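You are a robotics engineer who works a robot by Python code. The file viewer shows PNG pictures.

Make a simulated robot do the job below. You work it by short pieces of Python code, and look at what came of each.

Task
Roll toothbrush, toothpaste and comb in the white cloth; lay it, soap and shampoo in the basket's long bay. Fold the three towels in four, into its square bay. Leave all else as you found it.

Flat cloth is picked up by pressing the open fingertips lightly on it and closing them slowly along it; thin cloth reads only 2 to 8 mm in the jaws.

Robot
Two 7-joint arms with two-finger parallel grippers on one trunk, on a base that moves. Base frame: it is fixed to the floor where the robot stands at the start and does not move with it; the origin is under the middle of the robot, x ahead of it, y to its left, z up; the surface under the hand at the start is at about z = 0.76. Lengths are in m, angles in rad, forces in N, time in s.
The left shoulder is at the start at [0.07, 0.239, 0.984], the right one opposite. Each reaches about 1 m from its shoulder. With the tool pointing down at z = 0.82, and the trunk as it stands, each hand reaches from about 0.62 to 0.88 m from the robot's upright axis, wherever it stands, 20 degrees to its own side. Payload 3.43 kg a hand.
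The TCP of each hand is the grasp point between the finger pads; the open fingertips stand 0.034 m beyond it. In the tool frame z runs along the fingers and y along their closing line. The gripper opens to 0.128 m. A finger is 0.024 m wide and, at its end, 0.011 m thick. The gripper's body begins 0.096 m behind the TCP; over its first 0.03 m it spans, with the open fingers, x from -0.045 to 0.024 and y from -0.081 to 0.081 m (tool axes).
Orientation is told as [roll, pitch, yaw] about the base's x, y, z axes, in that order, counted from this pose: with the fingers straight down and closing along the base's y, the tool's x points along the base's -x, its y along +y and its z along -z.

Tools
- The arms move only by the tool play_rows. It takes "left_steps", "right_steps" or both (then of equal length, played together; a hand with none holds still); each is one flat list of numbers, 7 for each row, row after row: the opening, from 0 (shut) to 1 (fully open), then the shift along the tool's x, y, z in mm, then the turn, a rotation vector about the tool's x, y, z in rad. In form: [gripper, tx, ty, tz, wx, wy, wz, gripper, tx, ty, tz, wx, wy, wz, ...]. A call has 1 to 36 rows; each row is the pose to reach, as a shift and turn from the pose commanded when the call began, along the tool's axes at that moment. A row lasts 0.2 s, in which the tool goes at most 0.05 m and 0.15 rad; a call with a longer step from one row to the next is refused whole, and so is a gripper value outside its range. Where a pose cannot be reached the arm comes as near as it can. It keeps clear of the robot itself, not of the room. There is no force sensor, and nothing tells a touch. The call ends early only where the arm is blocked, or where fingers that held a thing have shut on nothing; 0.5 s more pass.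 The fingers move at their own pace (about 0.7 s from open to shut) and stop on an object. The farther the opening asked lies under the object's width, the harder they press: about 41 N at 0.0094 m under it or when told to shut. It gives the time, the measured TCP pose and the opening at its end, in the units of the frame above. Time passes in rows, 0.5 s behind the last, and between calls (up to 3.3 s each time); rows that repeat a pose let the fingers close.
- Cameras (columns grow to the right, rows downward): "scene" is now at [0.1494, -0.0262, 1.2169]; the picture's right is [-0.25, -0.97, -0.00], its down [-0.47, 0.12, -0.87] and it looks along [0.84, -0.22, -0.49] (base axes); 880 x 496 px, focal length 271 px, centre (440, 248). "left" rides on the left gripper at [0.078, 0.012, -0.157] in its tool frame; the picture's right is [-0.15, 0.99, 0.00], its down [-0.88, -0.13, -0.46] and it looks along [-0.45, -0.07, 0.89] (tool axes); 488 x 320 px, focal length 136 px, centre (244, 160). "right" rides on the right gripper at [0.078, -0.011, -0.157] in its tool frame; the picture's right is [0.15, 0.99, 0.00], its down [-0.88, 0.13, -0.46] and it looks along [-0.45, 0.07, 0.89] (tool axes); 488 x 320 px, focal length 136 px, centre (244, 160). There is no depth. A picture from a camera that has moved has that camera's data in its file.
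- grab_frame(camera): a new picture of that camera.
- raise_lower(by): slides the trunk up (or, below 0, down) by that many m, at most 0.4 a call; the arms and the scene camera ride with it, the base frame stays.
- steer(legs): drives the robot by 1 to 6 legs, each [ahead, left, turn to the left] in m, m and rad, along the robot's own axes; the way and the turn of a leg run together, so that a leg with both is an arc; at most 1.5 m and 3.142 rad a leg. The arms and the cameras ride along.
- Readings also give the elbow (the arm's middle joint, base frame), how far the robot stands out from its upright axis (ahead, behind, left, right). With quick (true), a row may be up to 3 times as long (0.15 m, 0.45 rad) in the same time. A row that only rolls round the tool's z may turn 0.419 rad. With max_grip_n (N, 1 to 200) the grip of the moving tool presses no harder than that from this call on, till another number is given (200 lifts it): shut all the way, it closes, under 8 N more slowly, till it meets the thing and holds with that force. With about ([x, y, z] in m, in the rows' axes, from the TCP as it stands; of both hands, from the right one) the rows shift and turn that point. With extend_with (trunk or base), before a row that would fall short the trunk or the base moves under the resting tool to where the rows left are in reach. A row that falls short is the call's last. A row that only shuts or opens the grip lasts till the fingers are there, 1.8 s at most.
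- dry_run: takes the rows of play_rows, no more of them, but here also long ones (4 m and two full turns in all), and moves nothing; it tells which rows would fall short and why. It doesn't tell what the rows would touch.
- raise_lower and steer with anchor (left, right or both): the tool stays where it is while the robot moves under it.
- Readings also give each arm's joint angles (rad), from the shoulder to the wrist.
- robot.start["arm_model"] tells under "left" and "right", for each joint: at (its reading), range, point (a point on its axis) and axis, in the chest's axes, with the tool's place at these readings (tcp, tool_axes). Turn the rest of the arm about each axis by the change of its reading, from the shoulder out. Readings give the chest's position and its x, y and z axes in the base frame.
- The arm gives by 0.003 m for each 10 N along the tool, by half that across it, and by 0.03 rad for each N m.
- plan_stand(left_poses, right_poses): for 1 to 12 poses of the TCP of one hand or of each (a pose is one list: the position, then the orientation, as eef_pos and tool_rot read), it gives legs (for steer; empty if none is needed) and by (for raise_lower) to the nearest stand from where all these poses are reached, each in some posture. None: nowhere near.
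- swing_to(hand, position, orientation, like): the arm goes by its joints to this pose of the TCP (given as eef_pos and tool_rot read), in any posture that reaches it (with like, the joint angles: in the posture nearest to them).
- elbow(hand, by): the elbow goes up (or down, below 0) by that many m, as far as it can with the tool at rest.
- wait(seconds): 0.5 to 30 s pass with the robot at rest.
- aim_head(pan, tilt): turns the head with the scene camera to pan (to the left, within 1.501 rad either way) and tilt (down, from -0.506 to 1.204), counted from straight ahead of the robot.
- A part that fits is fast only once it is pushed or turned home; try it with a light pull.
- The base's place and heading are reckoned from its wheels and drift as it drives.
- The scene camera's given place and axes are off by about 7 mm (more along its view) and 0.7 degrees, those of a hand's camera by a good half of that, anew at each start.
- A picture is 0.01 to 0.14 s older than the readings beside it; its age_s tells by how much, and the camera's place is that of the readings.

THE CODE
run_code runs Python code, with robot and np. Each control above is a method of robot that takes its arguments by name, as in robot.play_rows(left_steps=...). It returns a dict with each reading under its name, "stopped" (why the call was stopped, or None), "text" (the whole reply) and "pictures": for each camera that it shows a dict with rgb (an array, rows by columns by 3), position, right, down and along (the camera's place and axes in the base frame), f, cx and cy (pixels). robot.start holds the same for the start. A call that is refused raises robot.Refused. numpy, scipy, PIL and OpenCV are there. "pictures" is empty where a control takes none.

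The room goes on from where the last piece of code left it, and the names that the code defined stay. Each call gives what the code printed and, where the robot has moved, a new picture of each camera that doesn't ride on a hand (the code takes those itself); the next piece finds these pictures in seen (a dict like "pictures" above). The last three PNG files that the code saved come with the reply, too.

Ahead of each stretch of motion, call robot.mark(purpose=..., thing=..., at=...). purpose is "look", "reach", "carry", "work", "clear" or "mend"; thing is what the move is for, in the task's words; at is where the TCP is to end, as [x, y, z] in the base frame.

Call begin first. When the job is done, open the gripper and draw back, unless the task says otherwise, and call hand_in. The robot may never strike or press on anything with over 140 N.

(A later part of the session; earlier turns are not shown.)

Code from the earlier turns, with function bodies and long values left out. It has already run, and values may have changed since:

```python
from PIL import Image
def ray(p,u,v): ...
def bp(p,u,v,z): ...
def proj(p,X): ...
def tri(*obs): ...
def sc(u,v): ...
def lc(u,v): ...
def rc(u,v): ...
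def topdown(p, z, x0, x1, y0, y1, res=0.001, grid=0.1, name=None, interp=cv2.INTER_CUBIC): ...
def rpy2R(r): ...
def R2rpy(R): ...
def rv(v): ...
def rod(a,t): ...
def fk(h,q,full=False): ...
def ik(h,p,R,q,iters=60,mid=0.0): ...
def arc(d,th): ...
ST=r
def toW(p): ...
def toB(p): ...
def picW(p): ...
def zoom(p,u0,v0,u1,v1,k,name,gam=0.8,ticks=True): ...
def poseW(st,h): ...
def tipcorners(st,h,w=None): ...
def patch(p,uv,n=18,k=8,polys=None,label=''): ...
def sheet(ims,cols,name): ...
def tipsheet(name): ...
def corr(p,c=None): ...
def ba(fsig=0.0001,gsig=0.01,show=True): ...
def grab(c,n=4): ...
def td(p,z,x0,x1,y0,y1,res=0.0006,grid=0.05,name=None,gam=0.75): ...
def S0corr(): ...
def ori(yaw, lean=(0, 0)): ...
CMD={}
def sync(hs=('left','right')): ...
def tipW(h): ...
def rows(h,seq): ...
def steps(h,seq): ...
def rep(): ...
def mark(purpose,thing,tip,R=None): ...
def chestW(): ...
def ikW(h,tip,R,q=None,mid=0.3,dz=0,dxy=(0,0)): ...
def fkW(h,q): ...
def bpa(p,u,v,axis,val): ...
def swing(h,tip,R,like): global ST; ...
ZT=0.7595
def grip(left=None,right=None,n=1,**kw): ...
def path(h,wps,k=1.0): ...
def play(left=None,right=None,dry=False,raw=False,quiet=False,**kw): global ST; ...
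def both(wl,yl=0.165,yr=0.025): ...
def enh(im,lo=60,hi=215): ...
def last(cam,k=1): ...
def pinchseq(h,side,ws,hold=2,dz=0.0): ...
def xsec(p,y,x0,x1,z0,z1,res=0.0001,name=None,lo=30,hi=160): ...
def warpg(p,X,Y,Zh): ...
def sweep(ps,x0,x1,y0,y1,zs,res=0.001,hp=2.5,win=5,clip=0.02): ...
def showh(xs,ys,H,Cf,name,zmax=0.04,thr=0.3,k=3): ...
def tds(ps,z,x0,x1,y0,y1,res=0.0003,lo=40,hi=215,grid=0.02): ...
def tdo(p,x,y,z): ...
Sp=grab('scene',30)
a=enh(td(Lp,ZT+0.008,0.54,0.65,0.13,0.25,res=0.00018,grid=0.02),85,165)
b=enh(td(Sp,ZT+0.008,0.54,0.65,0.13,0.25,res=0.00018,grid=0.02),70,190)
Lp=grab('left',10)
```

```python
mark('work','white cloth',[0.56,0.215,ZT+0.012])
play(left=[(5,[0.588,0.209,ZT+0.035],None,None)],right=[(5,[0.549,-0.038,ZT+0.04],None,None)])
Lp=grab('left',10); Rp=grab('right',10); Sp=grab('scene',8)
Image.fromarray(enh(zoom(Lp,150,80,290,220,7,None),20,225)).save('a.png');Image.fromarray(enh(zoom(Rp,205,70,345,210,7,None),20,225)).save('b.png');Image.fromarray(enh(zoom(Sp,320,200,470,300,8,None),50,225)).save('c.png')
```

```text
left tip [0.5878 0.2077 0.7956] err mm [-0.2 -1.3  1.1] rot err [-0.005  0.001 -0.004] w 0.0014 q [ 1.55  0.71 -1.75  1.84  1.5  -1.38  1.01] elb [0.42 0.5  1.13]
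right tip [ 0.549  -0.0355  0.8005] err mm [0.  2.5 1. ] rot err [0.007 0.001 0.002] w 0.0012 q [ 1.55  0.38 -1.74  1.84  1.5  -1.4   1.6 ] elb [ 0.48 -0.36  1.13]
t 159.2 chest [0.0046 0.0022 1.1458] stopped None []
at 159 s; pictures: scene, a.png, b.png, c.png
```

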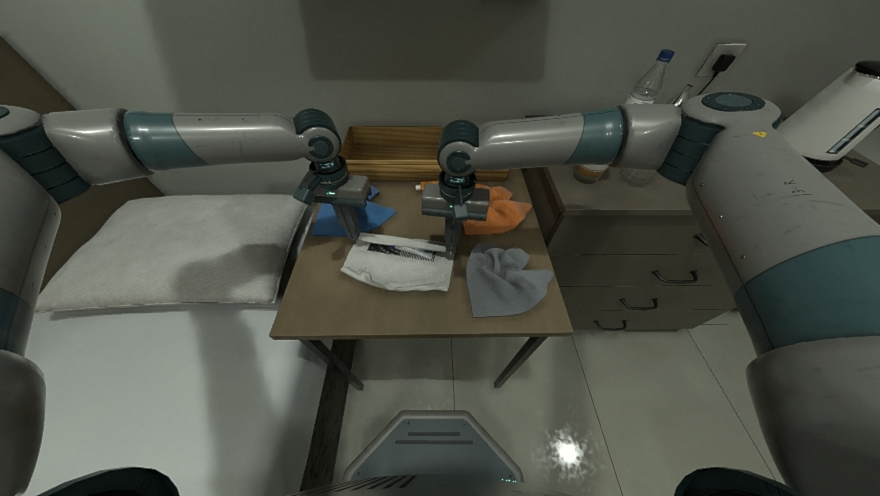

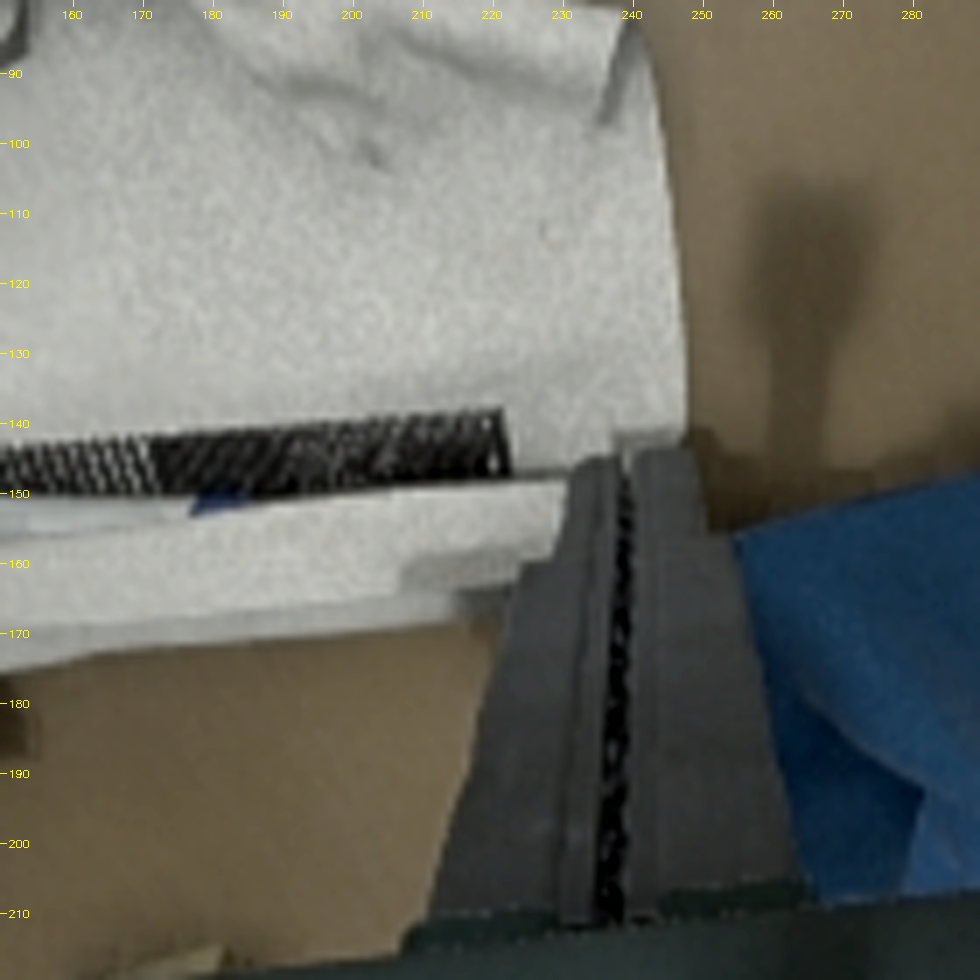

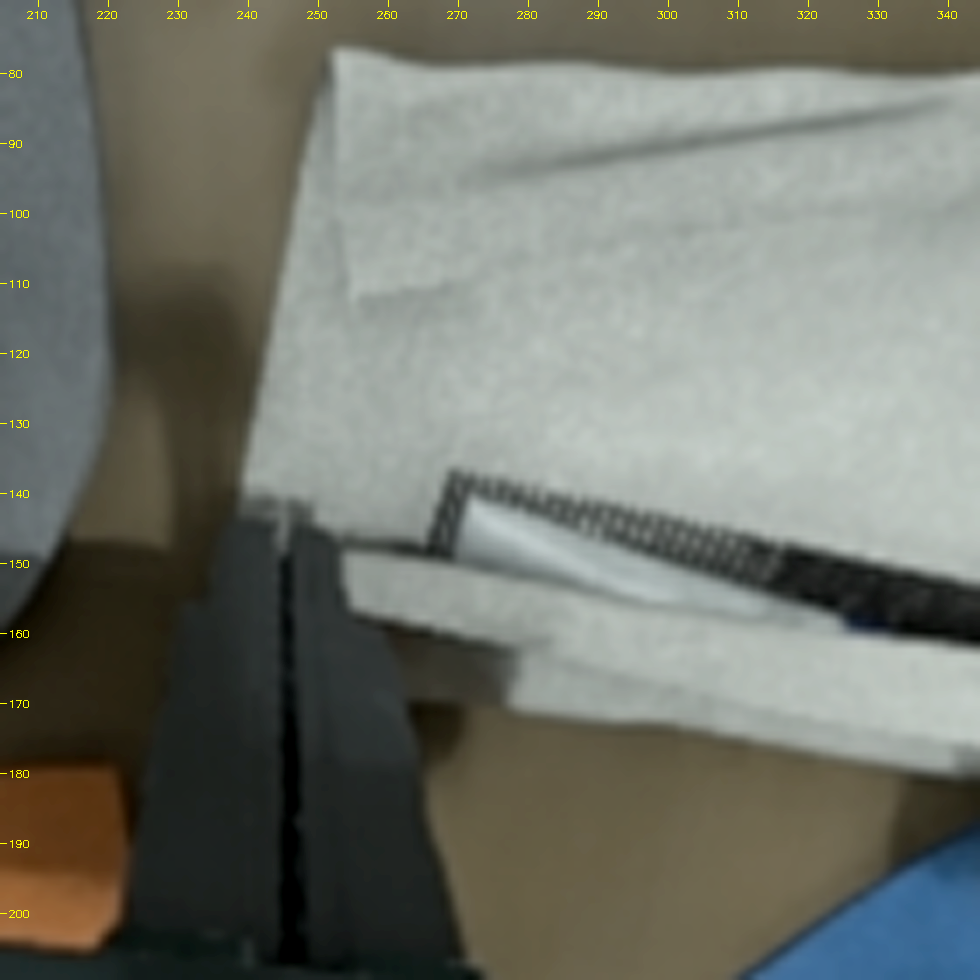

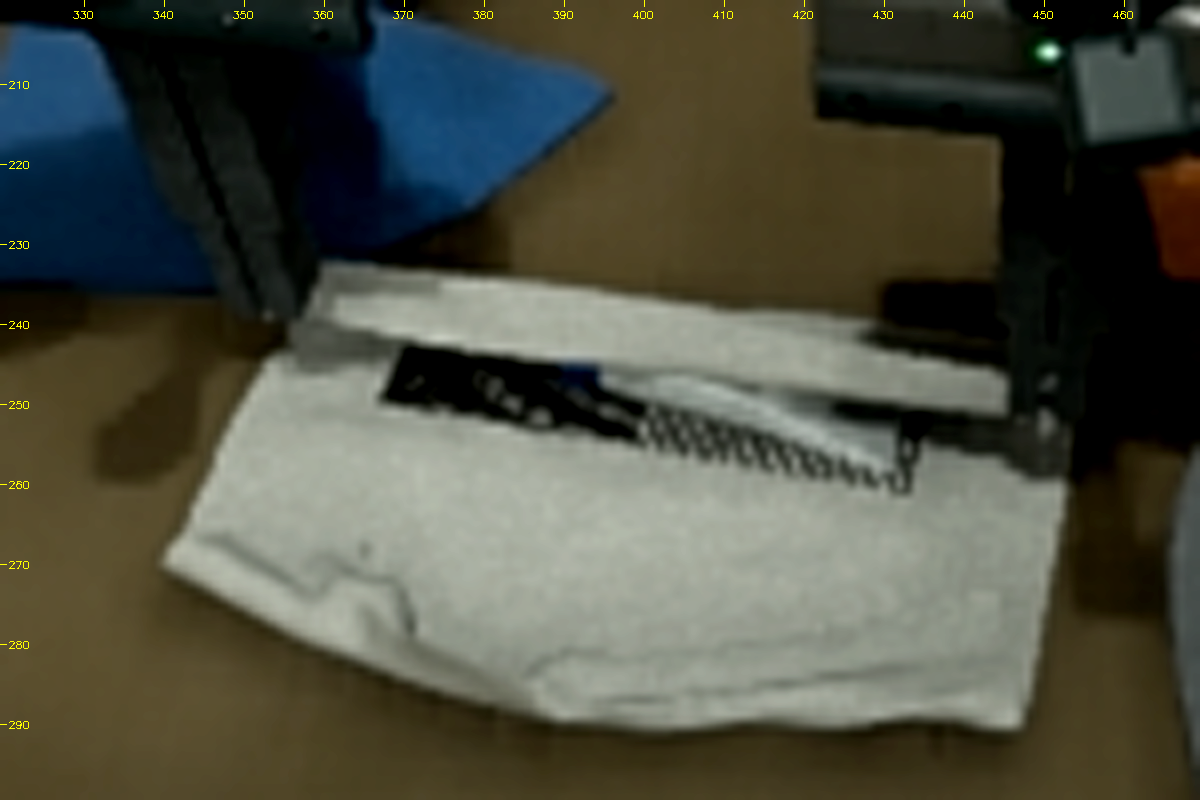

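```python
def oriL(yaw,a,dirdeg=None):
    # lean by a deg along the hand's own heading (negative = toward the robot)
    d=np.radians(yaw if dirdeg is None else dirdeg); return ori(yaw,(a*np.cos(d),a*np.sin(d)))
play(left=[(9,[0.581,0.208,ZT+0.045],oriL(-7,-62),None)],right=[(9,[0.543,-0.0345,ZT+0.048],oriL(-7,-62),None)])
Lp=grab('left',10); Rp=grab('right',10); Sp=grab('scene',8)
Image.fromarray(enh(zoom(Lp,140,90,290,200,7,None),20,225)).save('a.png');Image.fromarray(enh(zoom(Rp,205,90,355,200,7,None),20,225)).save('b.png')
```

```text
left tip [0.5806 0.2081 0.8046] err mm [-0.4  0.1  0.1] rot err [0. 0. 0.] w 0.0014 q [ 1.15  0.92 -1.87  2.41 -0.19 -1.4   1.71] elb [0.33 0.56 1.02]
right tip [ 0.5432 -0.0326  0.8076] err mm [0.2 1.9 0.1] rot err [ 0.005 -0.005  0.007] w 0.0012 q [ 1.5   0.05 -2.25  2.27  0.4  -2.02  2.5 ] elb [ 0.5  -0.23  1.1 ]
t 161.6 chest [0.0036 0.0034 1.1452] stopped None []
at 162 s; pictures: scene, a.png, b.png
```

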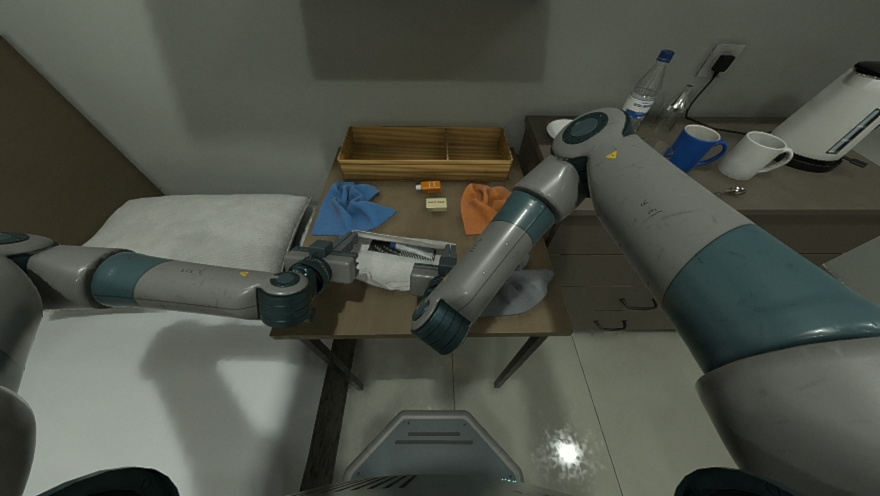

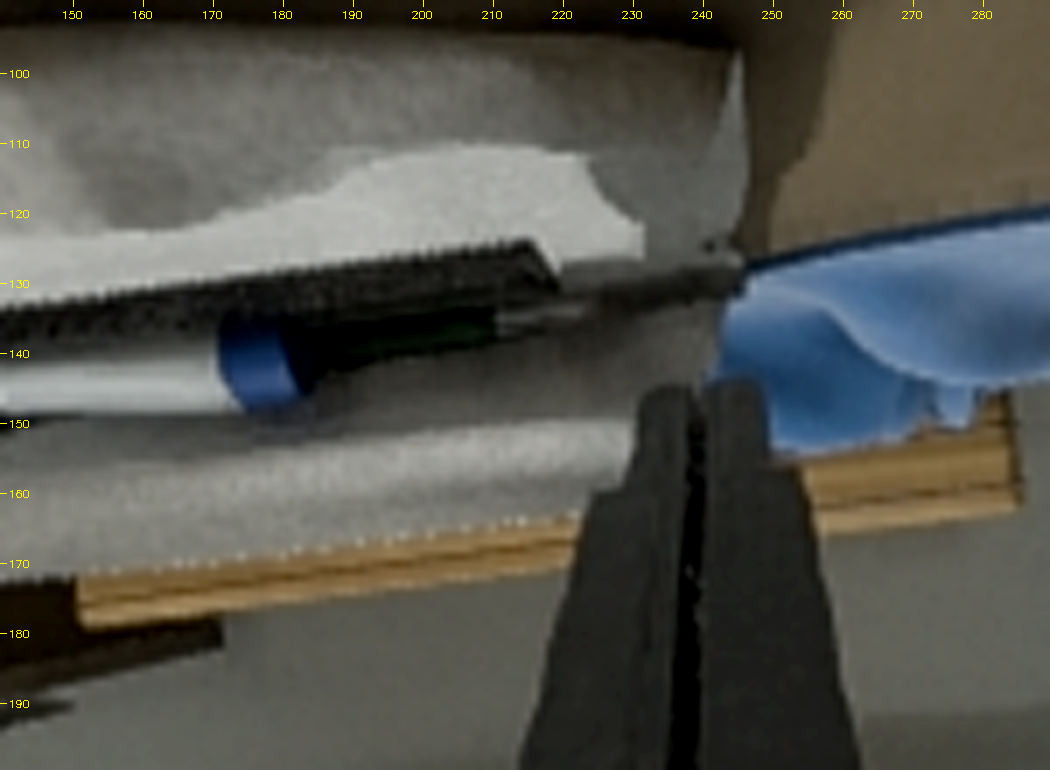

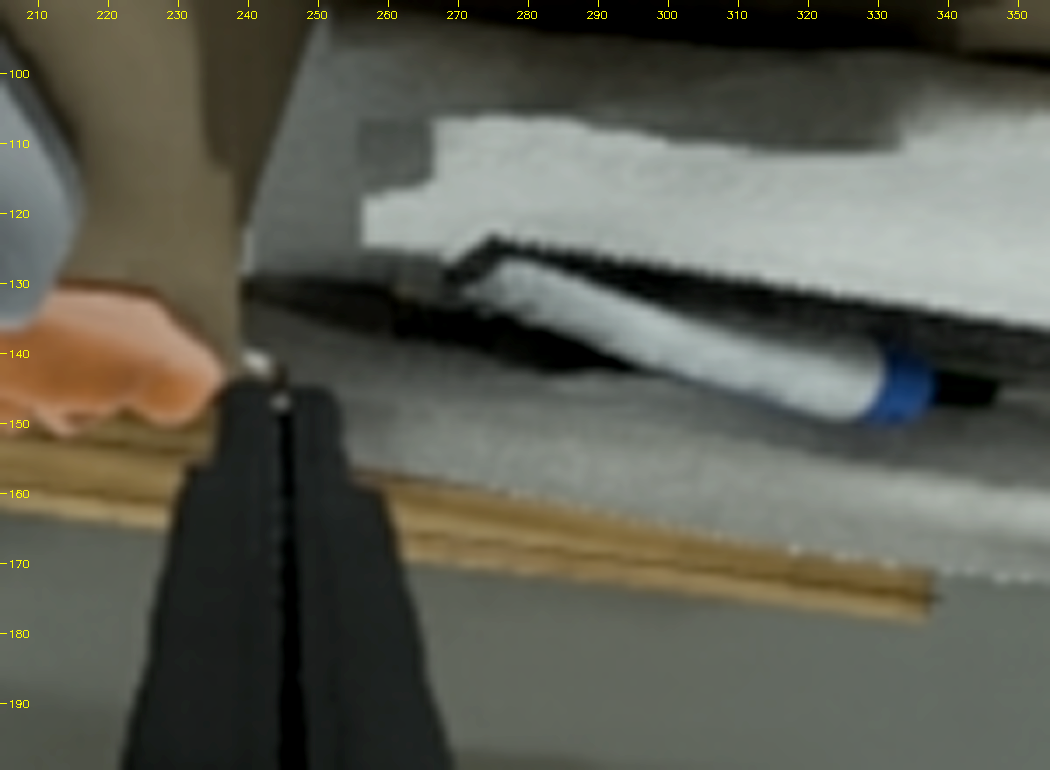

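```python
mark('clear','white cloth',[0.52,0.22,ZT+0.07])
play(left=[(1,None,None,0.035),(2,[0.579,0.222,ZT+0.05],None,0.04)],right=[(1,None,None,0.035),(2,[0.539,-0.046,ZT+0.053],None,0.04)])
Lp=grab('left',10); Rp=grab('right',10); Sp=grab('scene',8)
Image.fromarray(enh(zoom(Lp,140,90,290,200,7,None),20,225)).save('a.png');Image.fromarray(enh(zoom(Rp,205,90,355,200,7,None),20,225)).save('b.png');Image.fromarray(enh(zoom(Sp,320,200,470,300,8,None),50,225)).save('c.png')
```

```text
left tip [0.5794 0.2222 0.8099] err mm [0.4 0.2 0.4] rot err [-0.002  0.002  0.001] w 0.0406 q [ 1.16  0.96 -1.87  2.43 -0.18 -1.36  1.7 ] elb [0.31 0.58 1.03]
right tip [ 0.5392 -0.045   0.812 ] err mm [ 0.2  1.  -0.5] rot err [ 0.003 -0.002 -0.003] w 0.04 q [ 1.53  0.05 -2.27  2.31  0.43 -2.02  2.54] elb [ 0.5  -0.23  1.11]
t 163.1 chest [0.0037 0.0031 1.1451] stopped None []
at 163 s; pictures: scene, a.png, b.png, c.png
```

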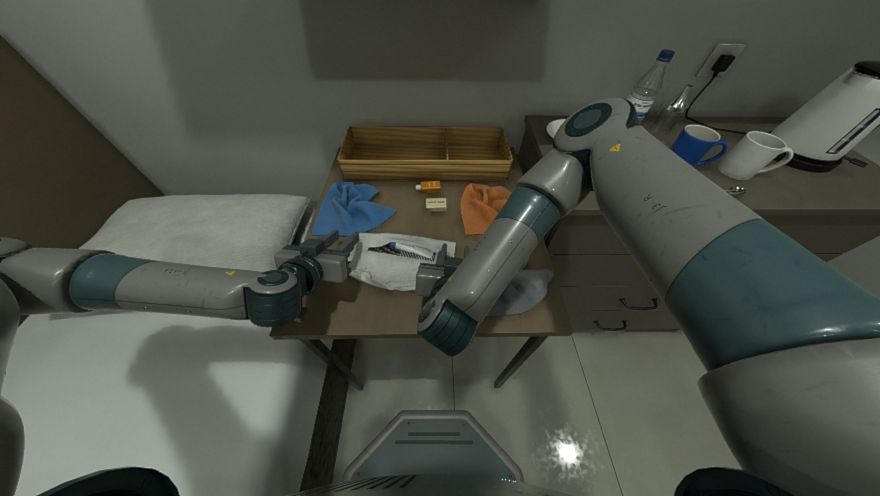

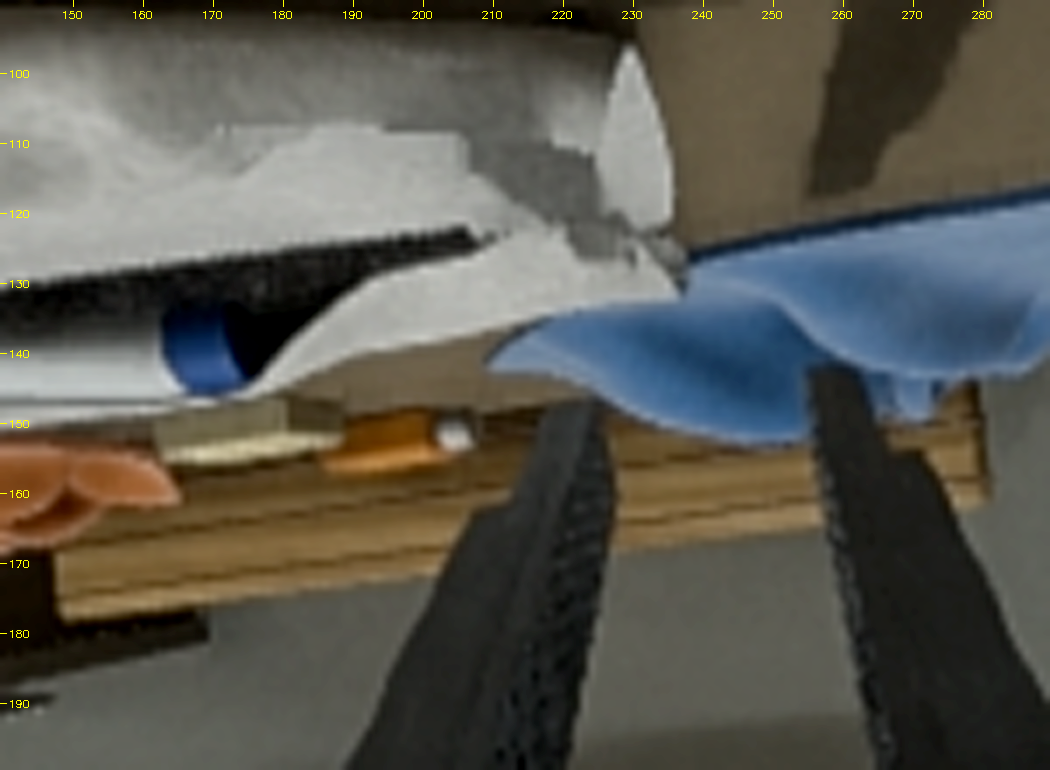

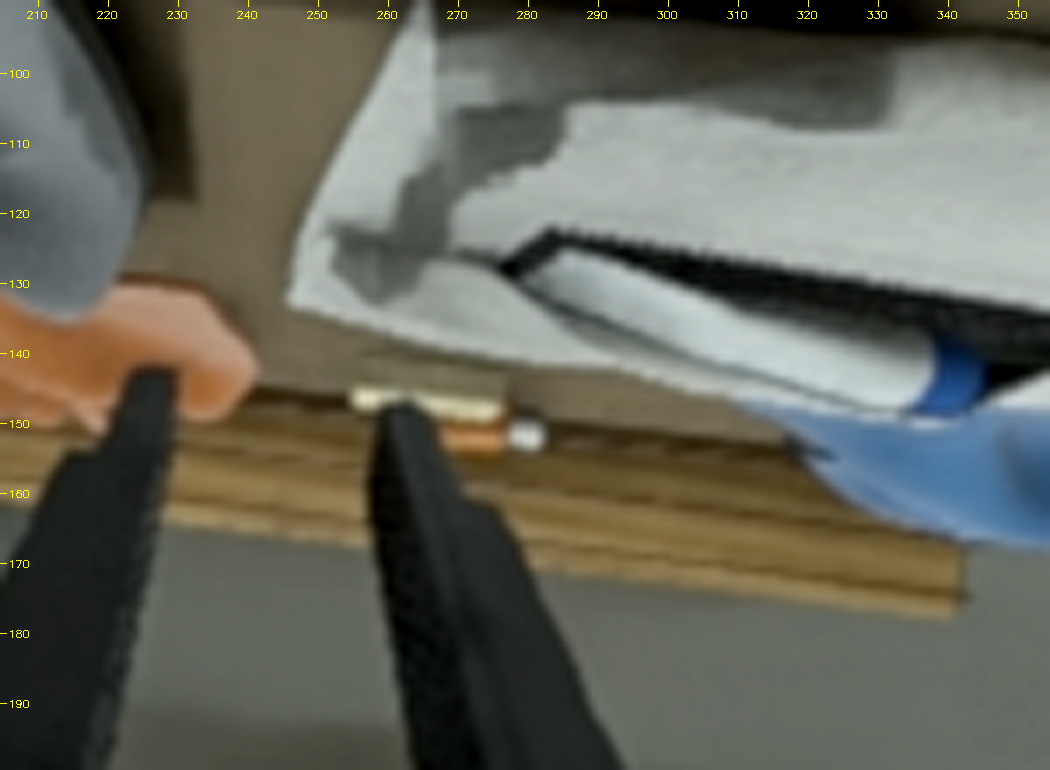

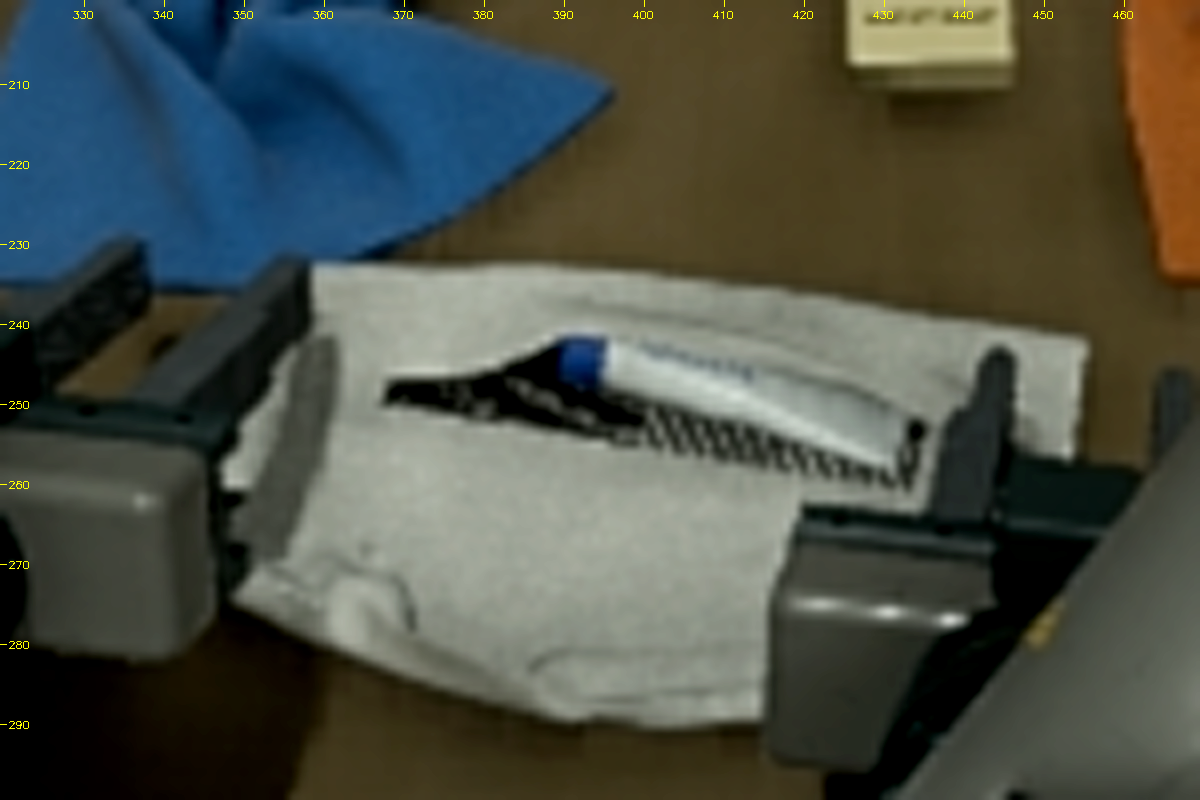

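```python
mark('mend','white cloth',[0.585,0.205,ZT+0.004])
play(left=[(9,[0.58,0.21,ZT+0.04],ori(-7),0.03)],right=[(9,[0.548,-0.03,ZT+0.04],ori(-7),0.036)])
Lq,Rq=Lp,Rp
Lp=grab('left',24); Rp=grab('right',24); Sp=grab('scene',16)
a=enh(td(Lp,ZT+0.008,0.53,0.65,0.13,0.25,res=0.00018,grid=0.02),70,215); b=enh(td(Rp,ZT+0.008,0.50,0.62,-0.07,0.05,res=0.00018,grid=0.02),70,215)
sheet([a[:660,:660],b[:660,:660]],2,'a.png')
Image.fromarray(enh(td(Sp,ZT+0.008,0.42,0.68,-0.07,0.28,res=0.0003,grid=0.02),60,215)).save('b.png')
```

```text
left tip [0.5797 0.2104 0.7999] err mm [-0.3  0.4  0.4] rot err [ 0.003 -0.002 -0.004] w 0.0299 q [ 1.59  0.72 -1.79  1.87  1.51 -1.37  1.04] elb [0.41 0.5  1.14]
right tip [ 0.5484 -0.0297  0.7992] err mm [ 0.4  0.3 -0.3] rot err [ 0.002 -0.003 -0.002] w 0.0371 q [ 1.64  0.34 -1.87  1.84  1.56 -1.29  1.62] elb [ 0.48 -0.35  1.16]
t 166.5 chest [0.0048 0.0024 1.1446] stopped None []
at 167 s; pictures: scene, a.png, b.png
```

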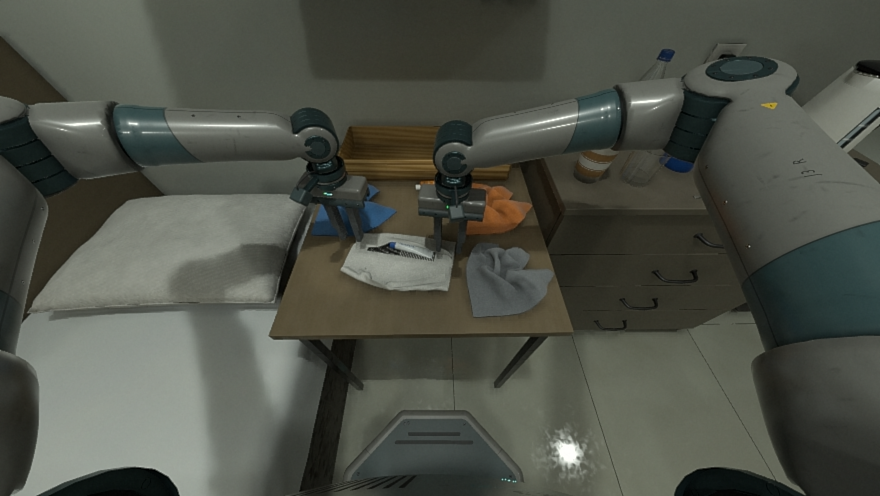

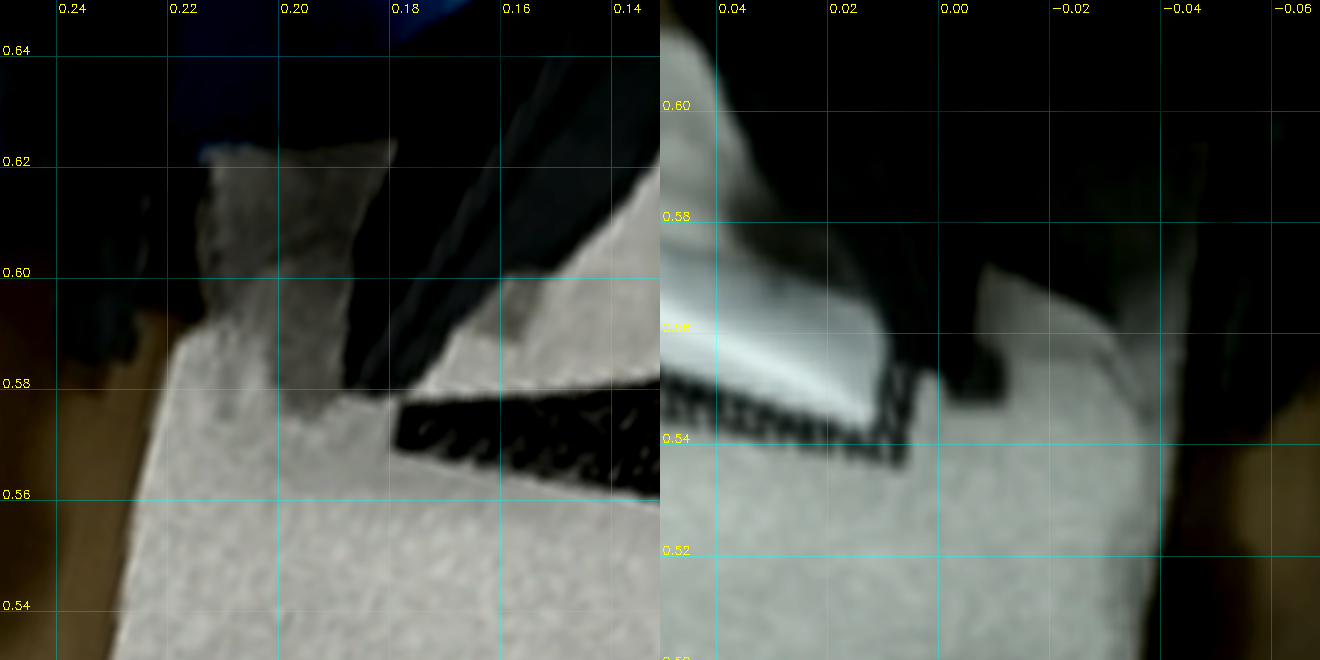

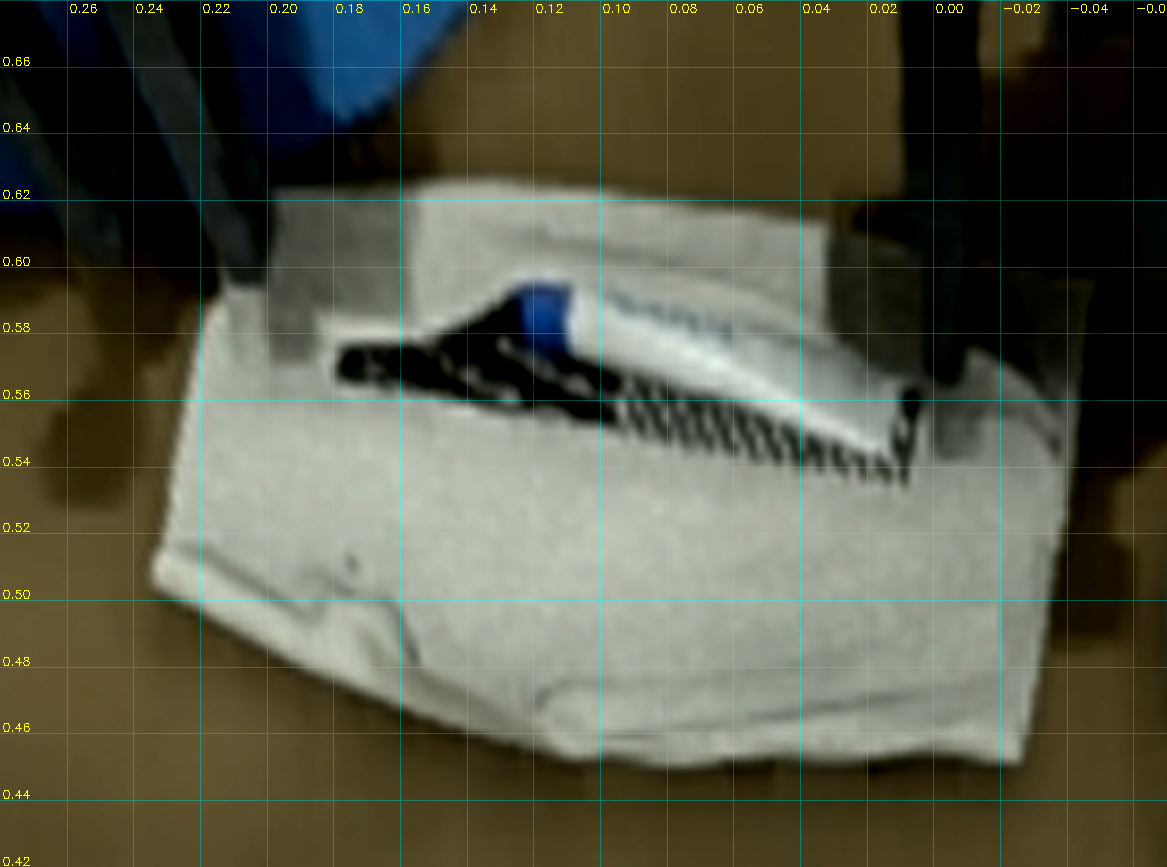

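```python
play(left=[(4,[0.586,0.2095,ZT+0.0035],None,0.028)],right=[(4,[0.553,-0.030,ZT+0.004],None,0.036)],quiet=True)
play(left=pinchseq('left',-1,[0.028,0.02,0.012,0.0],hold=1),right=[(CMD['right'][0]+[0,0.001*min(i,4),0],CMD['right'][1],w) for i,w in enumerate([0.036,0.028,0.02,0.012,0,0])],raw=True)
if min(ST['left_gripper_width'],ST['right_gripper_width'])>0.0006:
    mark('work','white cloth',[0.555,0.21,ZT+0.012])
    play(left=[(3,[0.585,0.204,ZT+0.03],oriL(-7,-8),None),(4,[0.572,0.208,ZT+0.05],oriL(-7,-25),None)],right=[(3,[0.55,-0.032,ZT+0.032],oriL(-7,-8),None),(4,[0.535,-0.034,ZT+0.052],oriL(-7,-25),None)])
Lp=grab('left',10); Rp=grab('right',10); Sp=grab('scene',8)
Image.fromarray(enh(zoom(Lp,140,90,290,200,7,None),20,225)).save('a.png');Image.fromarray(enh(zoom(Rp,205,90,355,200,7,None),20,225)).save('b.png');Image.fromarray(enh(zoom(Sp,320,200,470,300,8,None),50,225)).save('c.png')
```

```text
left tip [0.5845 0.1976 0.764 ] err mm [0.1 0.5 1. ] rot err [ 0.002 -0.    -0.004] w 0.0029 q [ 1.52  0.68 -1.8   1.83  1.46 -1.33  1.05] elb [0.42 0.48 1.12]
right tip [ 0.5532 -0.0256  0.7636] err mm [0.2 0.4 0.1] rot err [ 0.002 -0.003 -0.002] w 0.0035 q [ 1.58  0.32 -1.89  1.79  1.5  -1.26  1.61] elb [ 0.49 -0.34  1.14]
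t 169.7 chest [0.0045 0.0024 1.1446] stopped None []
left tip [0.5718 0.2059 0.8101] err mm [-0.2 -2.1  0.6] rot err [-0.004  0.002 -0.011] w 0.0035 q [ 1.54  0.85 -1.81  2.26  0.94 -1.28  1.4 ] elb [0.38 0.54 1.13]
right tip [ 0.5354 -0.0313  0.8109] err mm [ 0.4  2.7 -0.6] rot err [ 0.011 -0.003  0.01 ] w 0.0041 q [ 1.68  0.28 -1.97  2.18  1.04 -1.41  2.12] elb [ 0.49 -0.33  1.18]
t 171.7 chest [0.0043 0.0026 1.1454] stopped None []
at 172 s; pictures: scene, a.png, b.png, c.png
```

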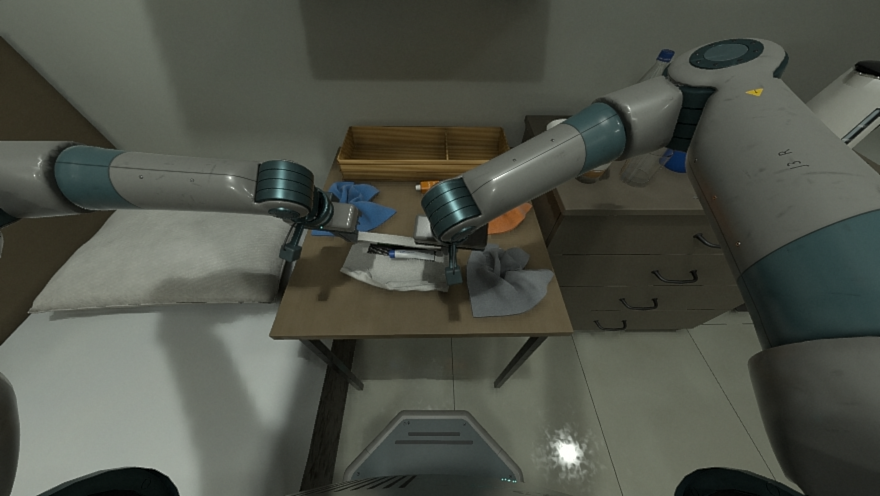

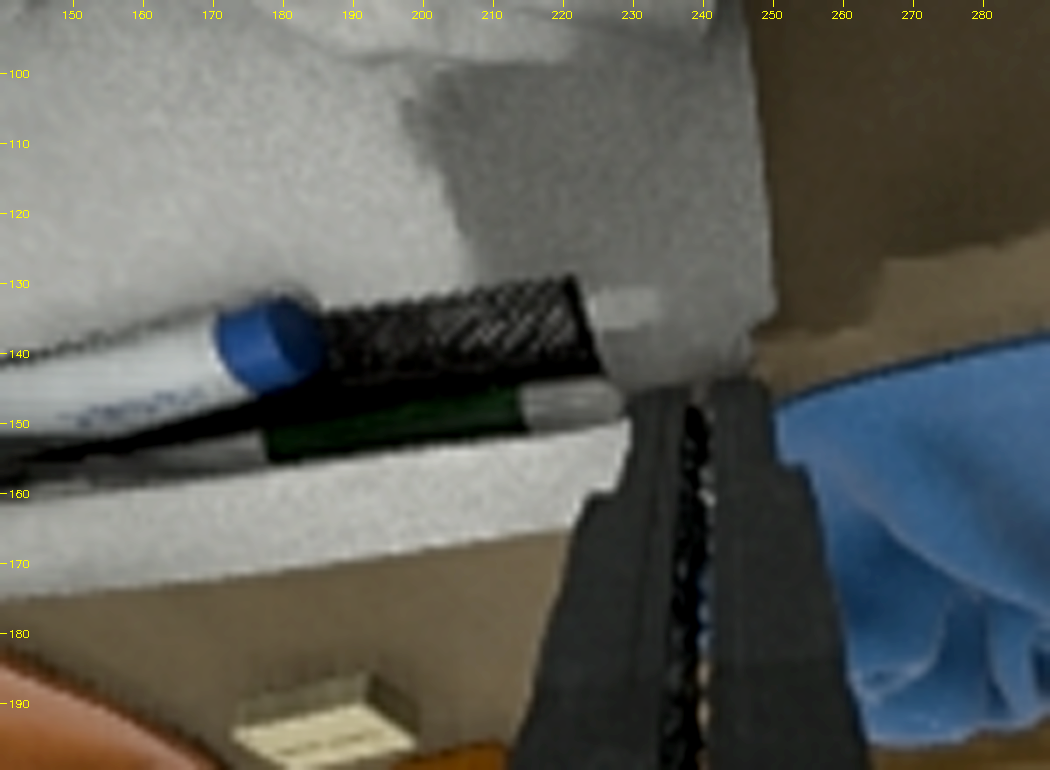

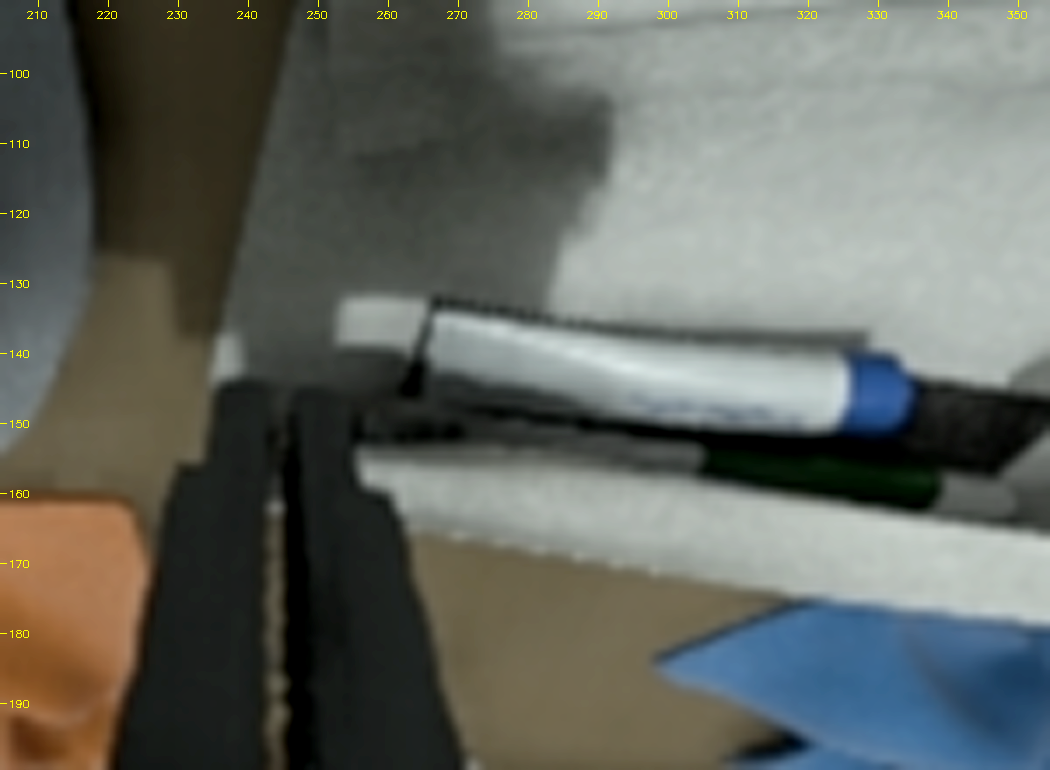

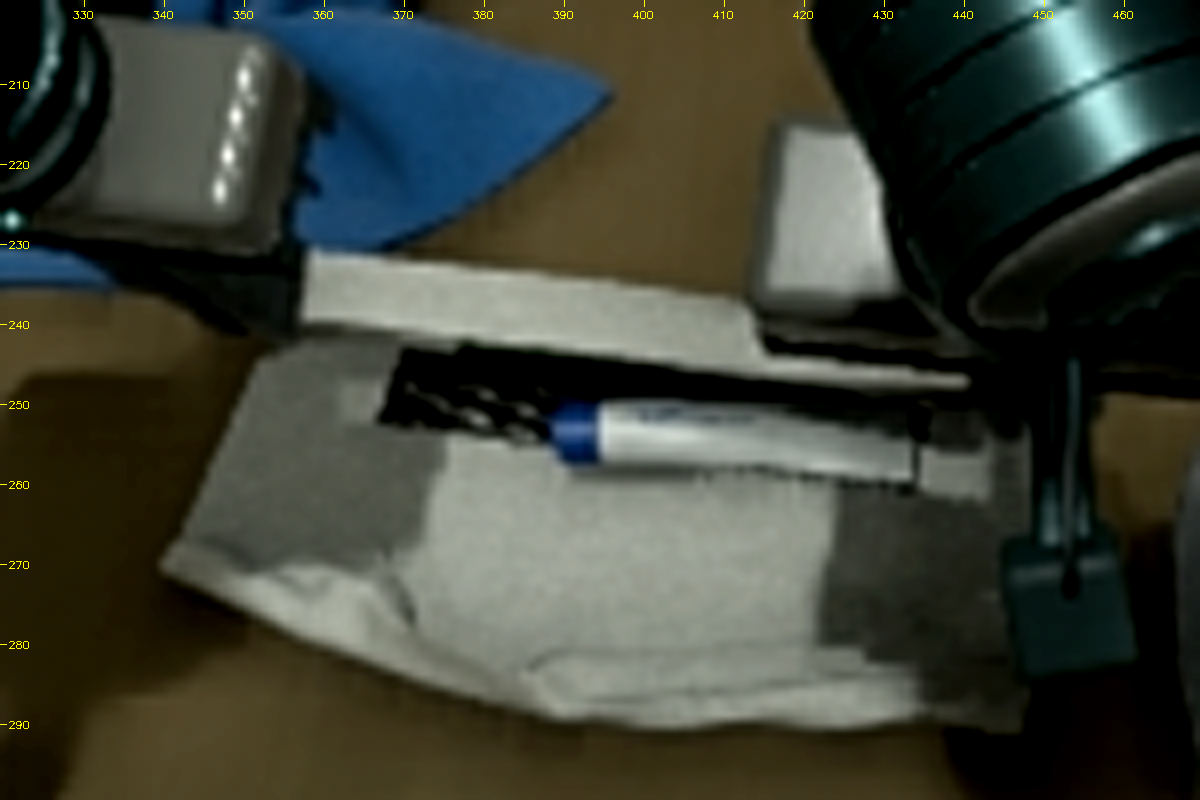

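```python
play(left=[(3,[0.558,0.205,ZT+0.043],oriL(-7,-33),None),(3,[0.551,0.205,ZT+0.024],oriL(-7,-40),None)],right=[(3,[0.524,-0.0305,ZT+0.044],oriL(-7,-33),None),(3,[0.518,-0.030,ZT+0.024],oriL(-7,-40),None)])
Lp=grab('left',10); Rp=grab('right',10); Sp=grab('scene',8)
Image.fromarray(enh(zoom(Lp,140,90,290,200,7,None),20,225)).save('a.png');Image.fromarray(enh(zoom(Rp,205,90,355,200,7,None),20,225)).save('b.png');Image.fromarray(enh(zoom(Sp,320,200,470,300,8,None),50,225)).save('c.png')
```

```text
left tip [0.5508 0.2045 0.7842] err mm [-0.2 -0.5  0.7] rot err [-0.001  0.002 -0.006] w 0.0029 q [ 1.36  0.89 -1.88  2.42  0.41 -1.35  1.63] elb [0.36 0.55 1.08]
right tip [ 0.518 -0.028  0.783] err mm [-0.   2.  -0.5] rot err [ 0.004 -0.002  0.001] w 0.0035 q [ 1.59  0.14 -2.11  2.28  0.72 -1.67  2.41] elb [ 0.5  -0.27  1.14]
t 173.5 chest [0.0039 0.0029 1.1444] stopped None []
at 174 s; pictures: scene, a.png, b.png, c.png
```

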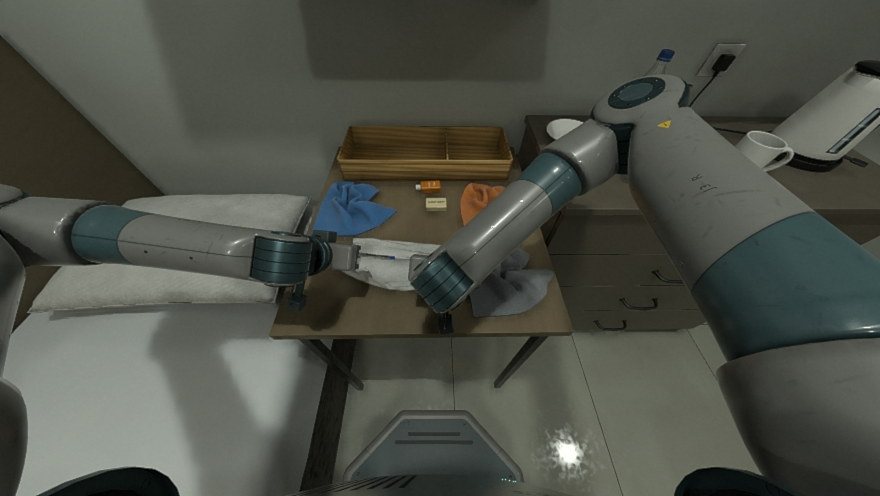

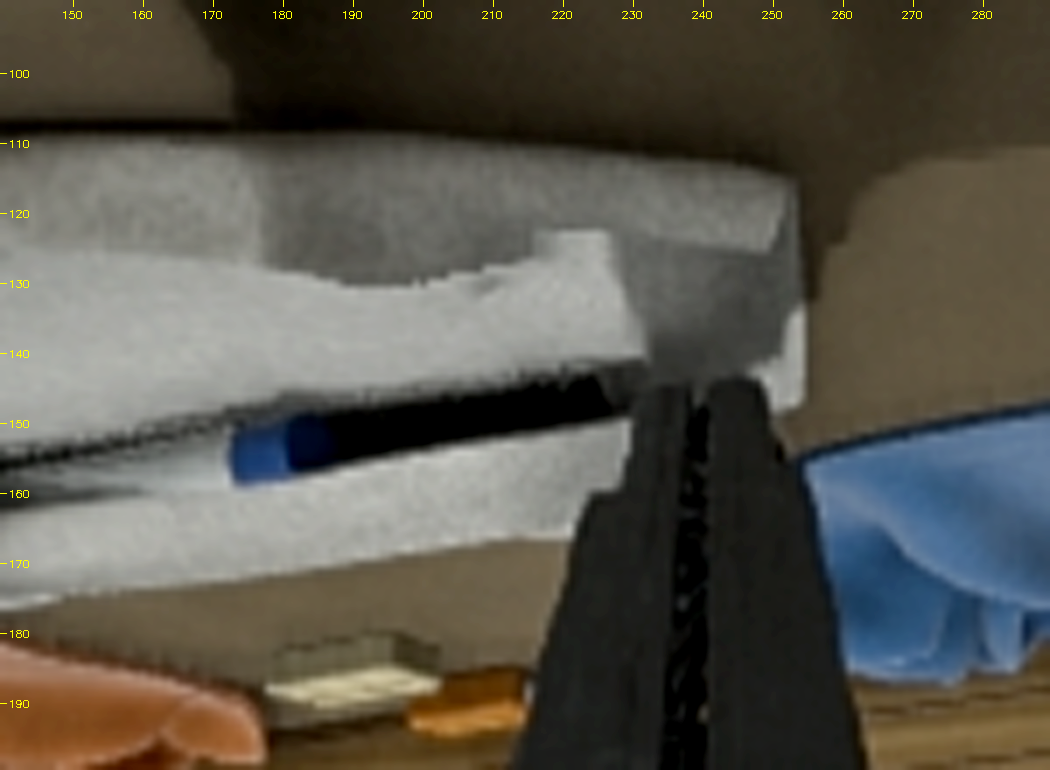

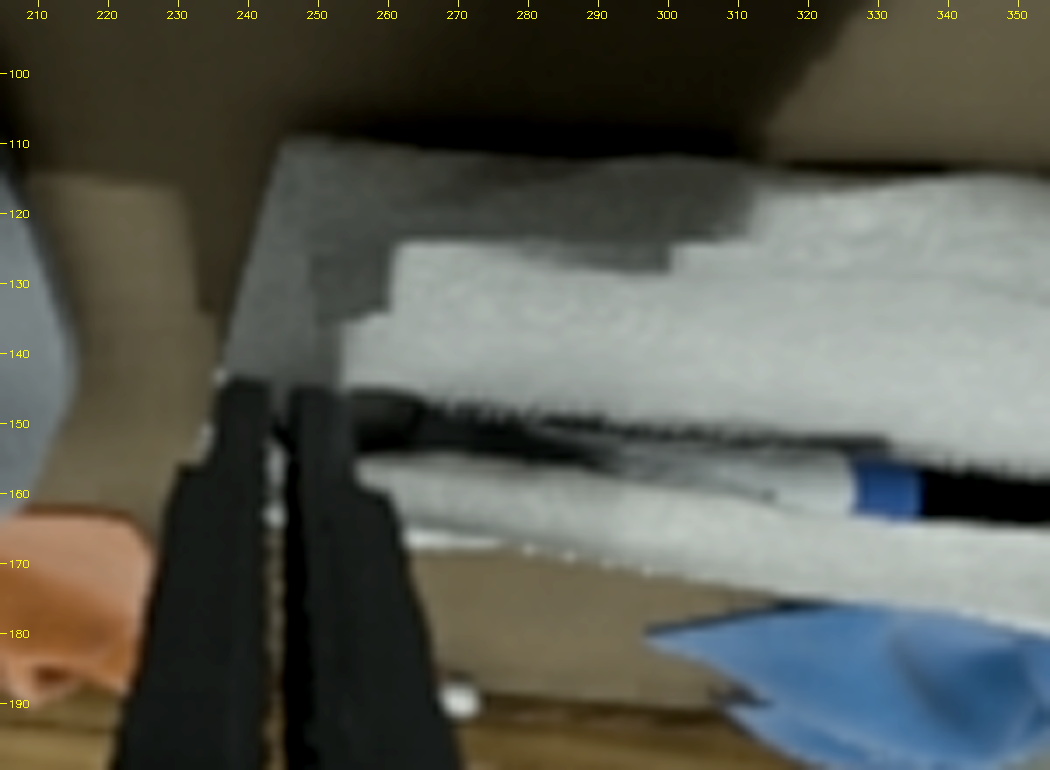

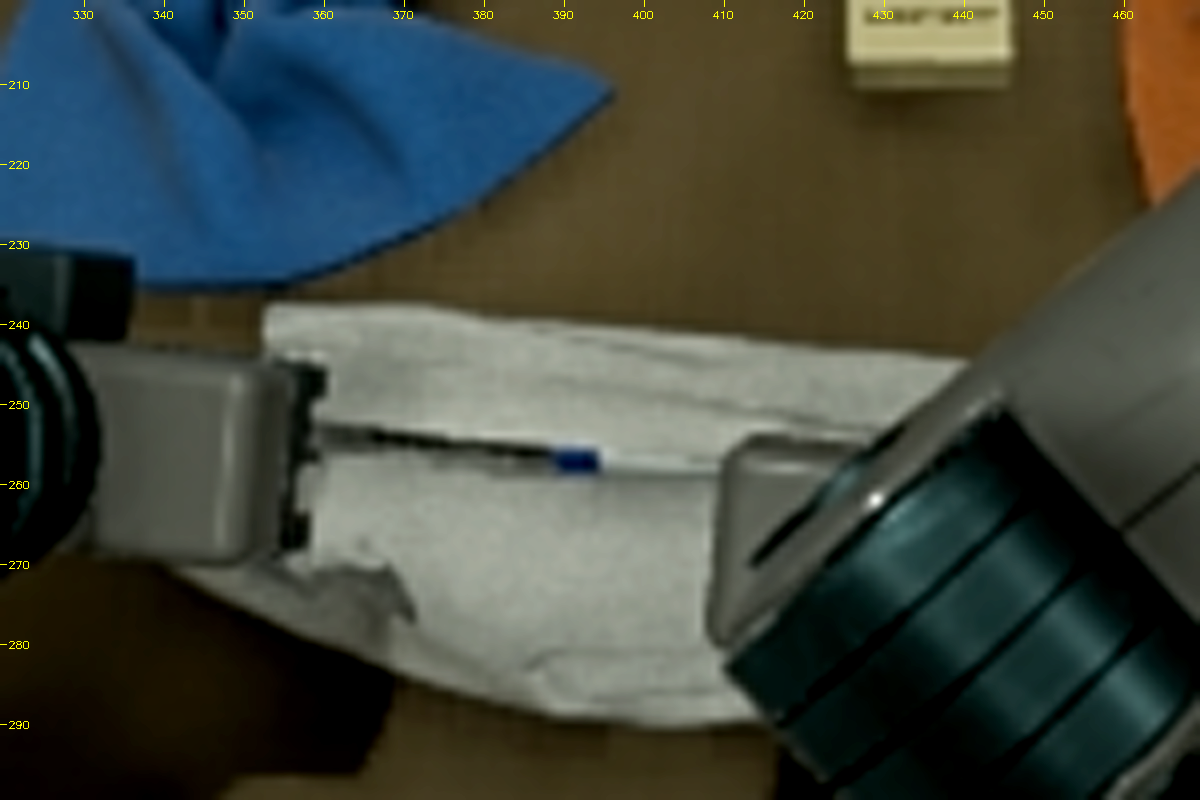

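```python
play(left=[(4,[0.541,0.2055,ZT+0.0125],oriL(-7,-38),None)],right=[(4,[0.509,-0.029,ZT+0.0135],oriL(-7,-38),None)],quiet=True)
Lp=grab('left',10); Image.fromarray(enh(zoom(Lp,140,90,290,200,7,None),20,225)).save('c.png')
mark('clear','white cloth',[0.51,0.19,ZT+0.06])
play(left=[(2,[0.541,0.2125,ZT+0.0135],None,0.022),(3,[0.528,0.212,ZT+0.04],oriL(-7,-25),0.03),(4,[0.505,0.185,ZT+0.06],oriL(-7,0),0.04)],
     right=[(2,[0.509,-0.036,ZT+0.0145],None,0.022),(3,[0.497,-0.034,ZT+0.042],oriL(-7,-25),0.03),(4,[0.49,-0.02,ZT+0.055],oriL(-7,0),0.04)])
Lp=grab('left',24); Rp=grab('right',24); Sp=grab('scene',16)
tds([Lp,Rp],0.012,0.42,0.66,-0.07,0.28,lo=70)
```

```text
left tip [0.5049 0.1849 0.8199] err mm [-0.1 -0.1  0.4] rot err [-0.002  0.002 -0.004] w 0.04 q [ 1.62  0.73 -1.79  2.12  1.5  -1.4   1.26] elb [0.41 0.5  1.15]
right tip [ 0.4902 -0.0192  0.8136] err mm [ 0.2  0.8 -0.9] rot err [0.005 0.001 0.   ] w 0.0406 q [ 1.67  0.33 -1.85  2.    1.55 -1.3   1.79] elb [ 0.48 -0.35  1.18]
t 177.6 chest [0.0045 0.0024 1.1431] stopped None []
at 178 s; pictures: scene, c.png, a.png, b.png
```

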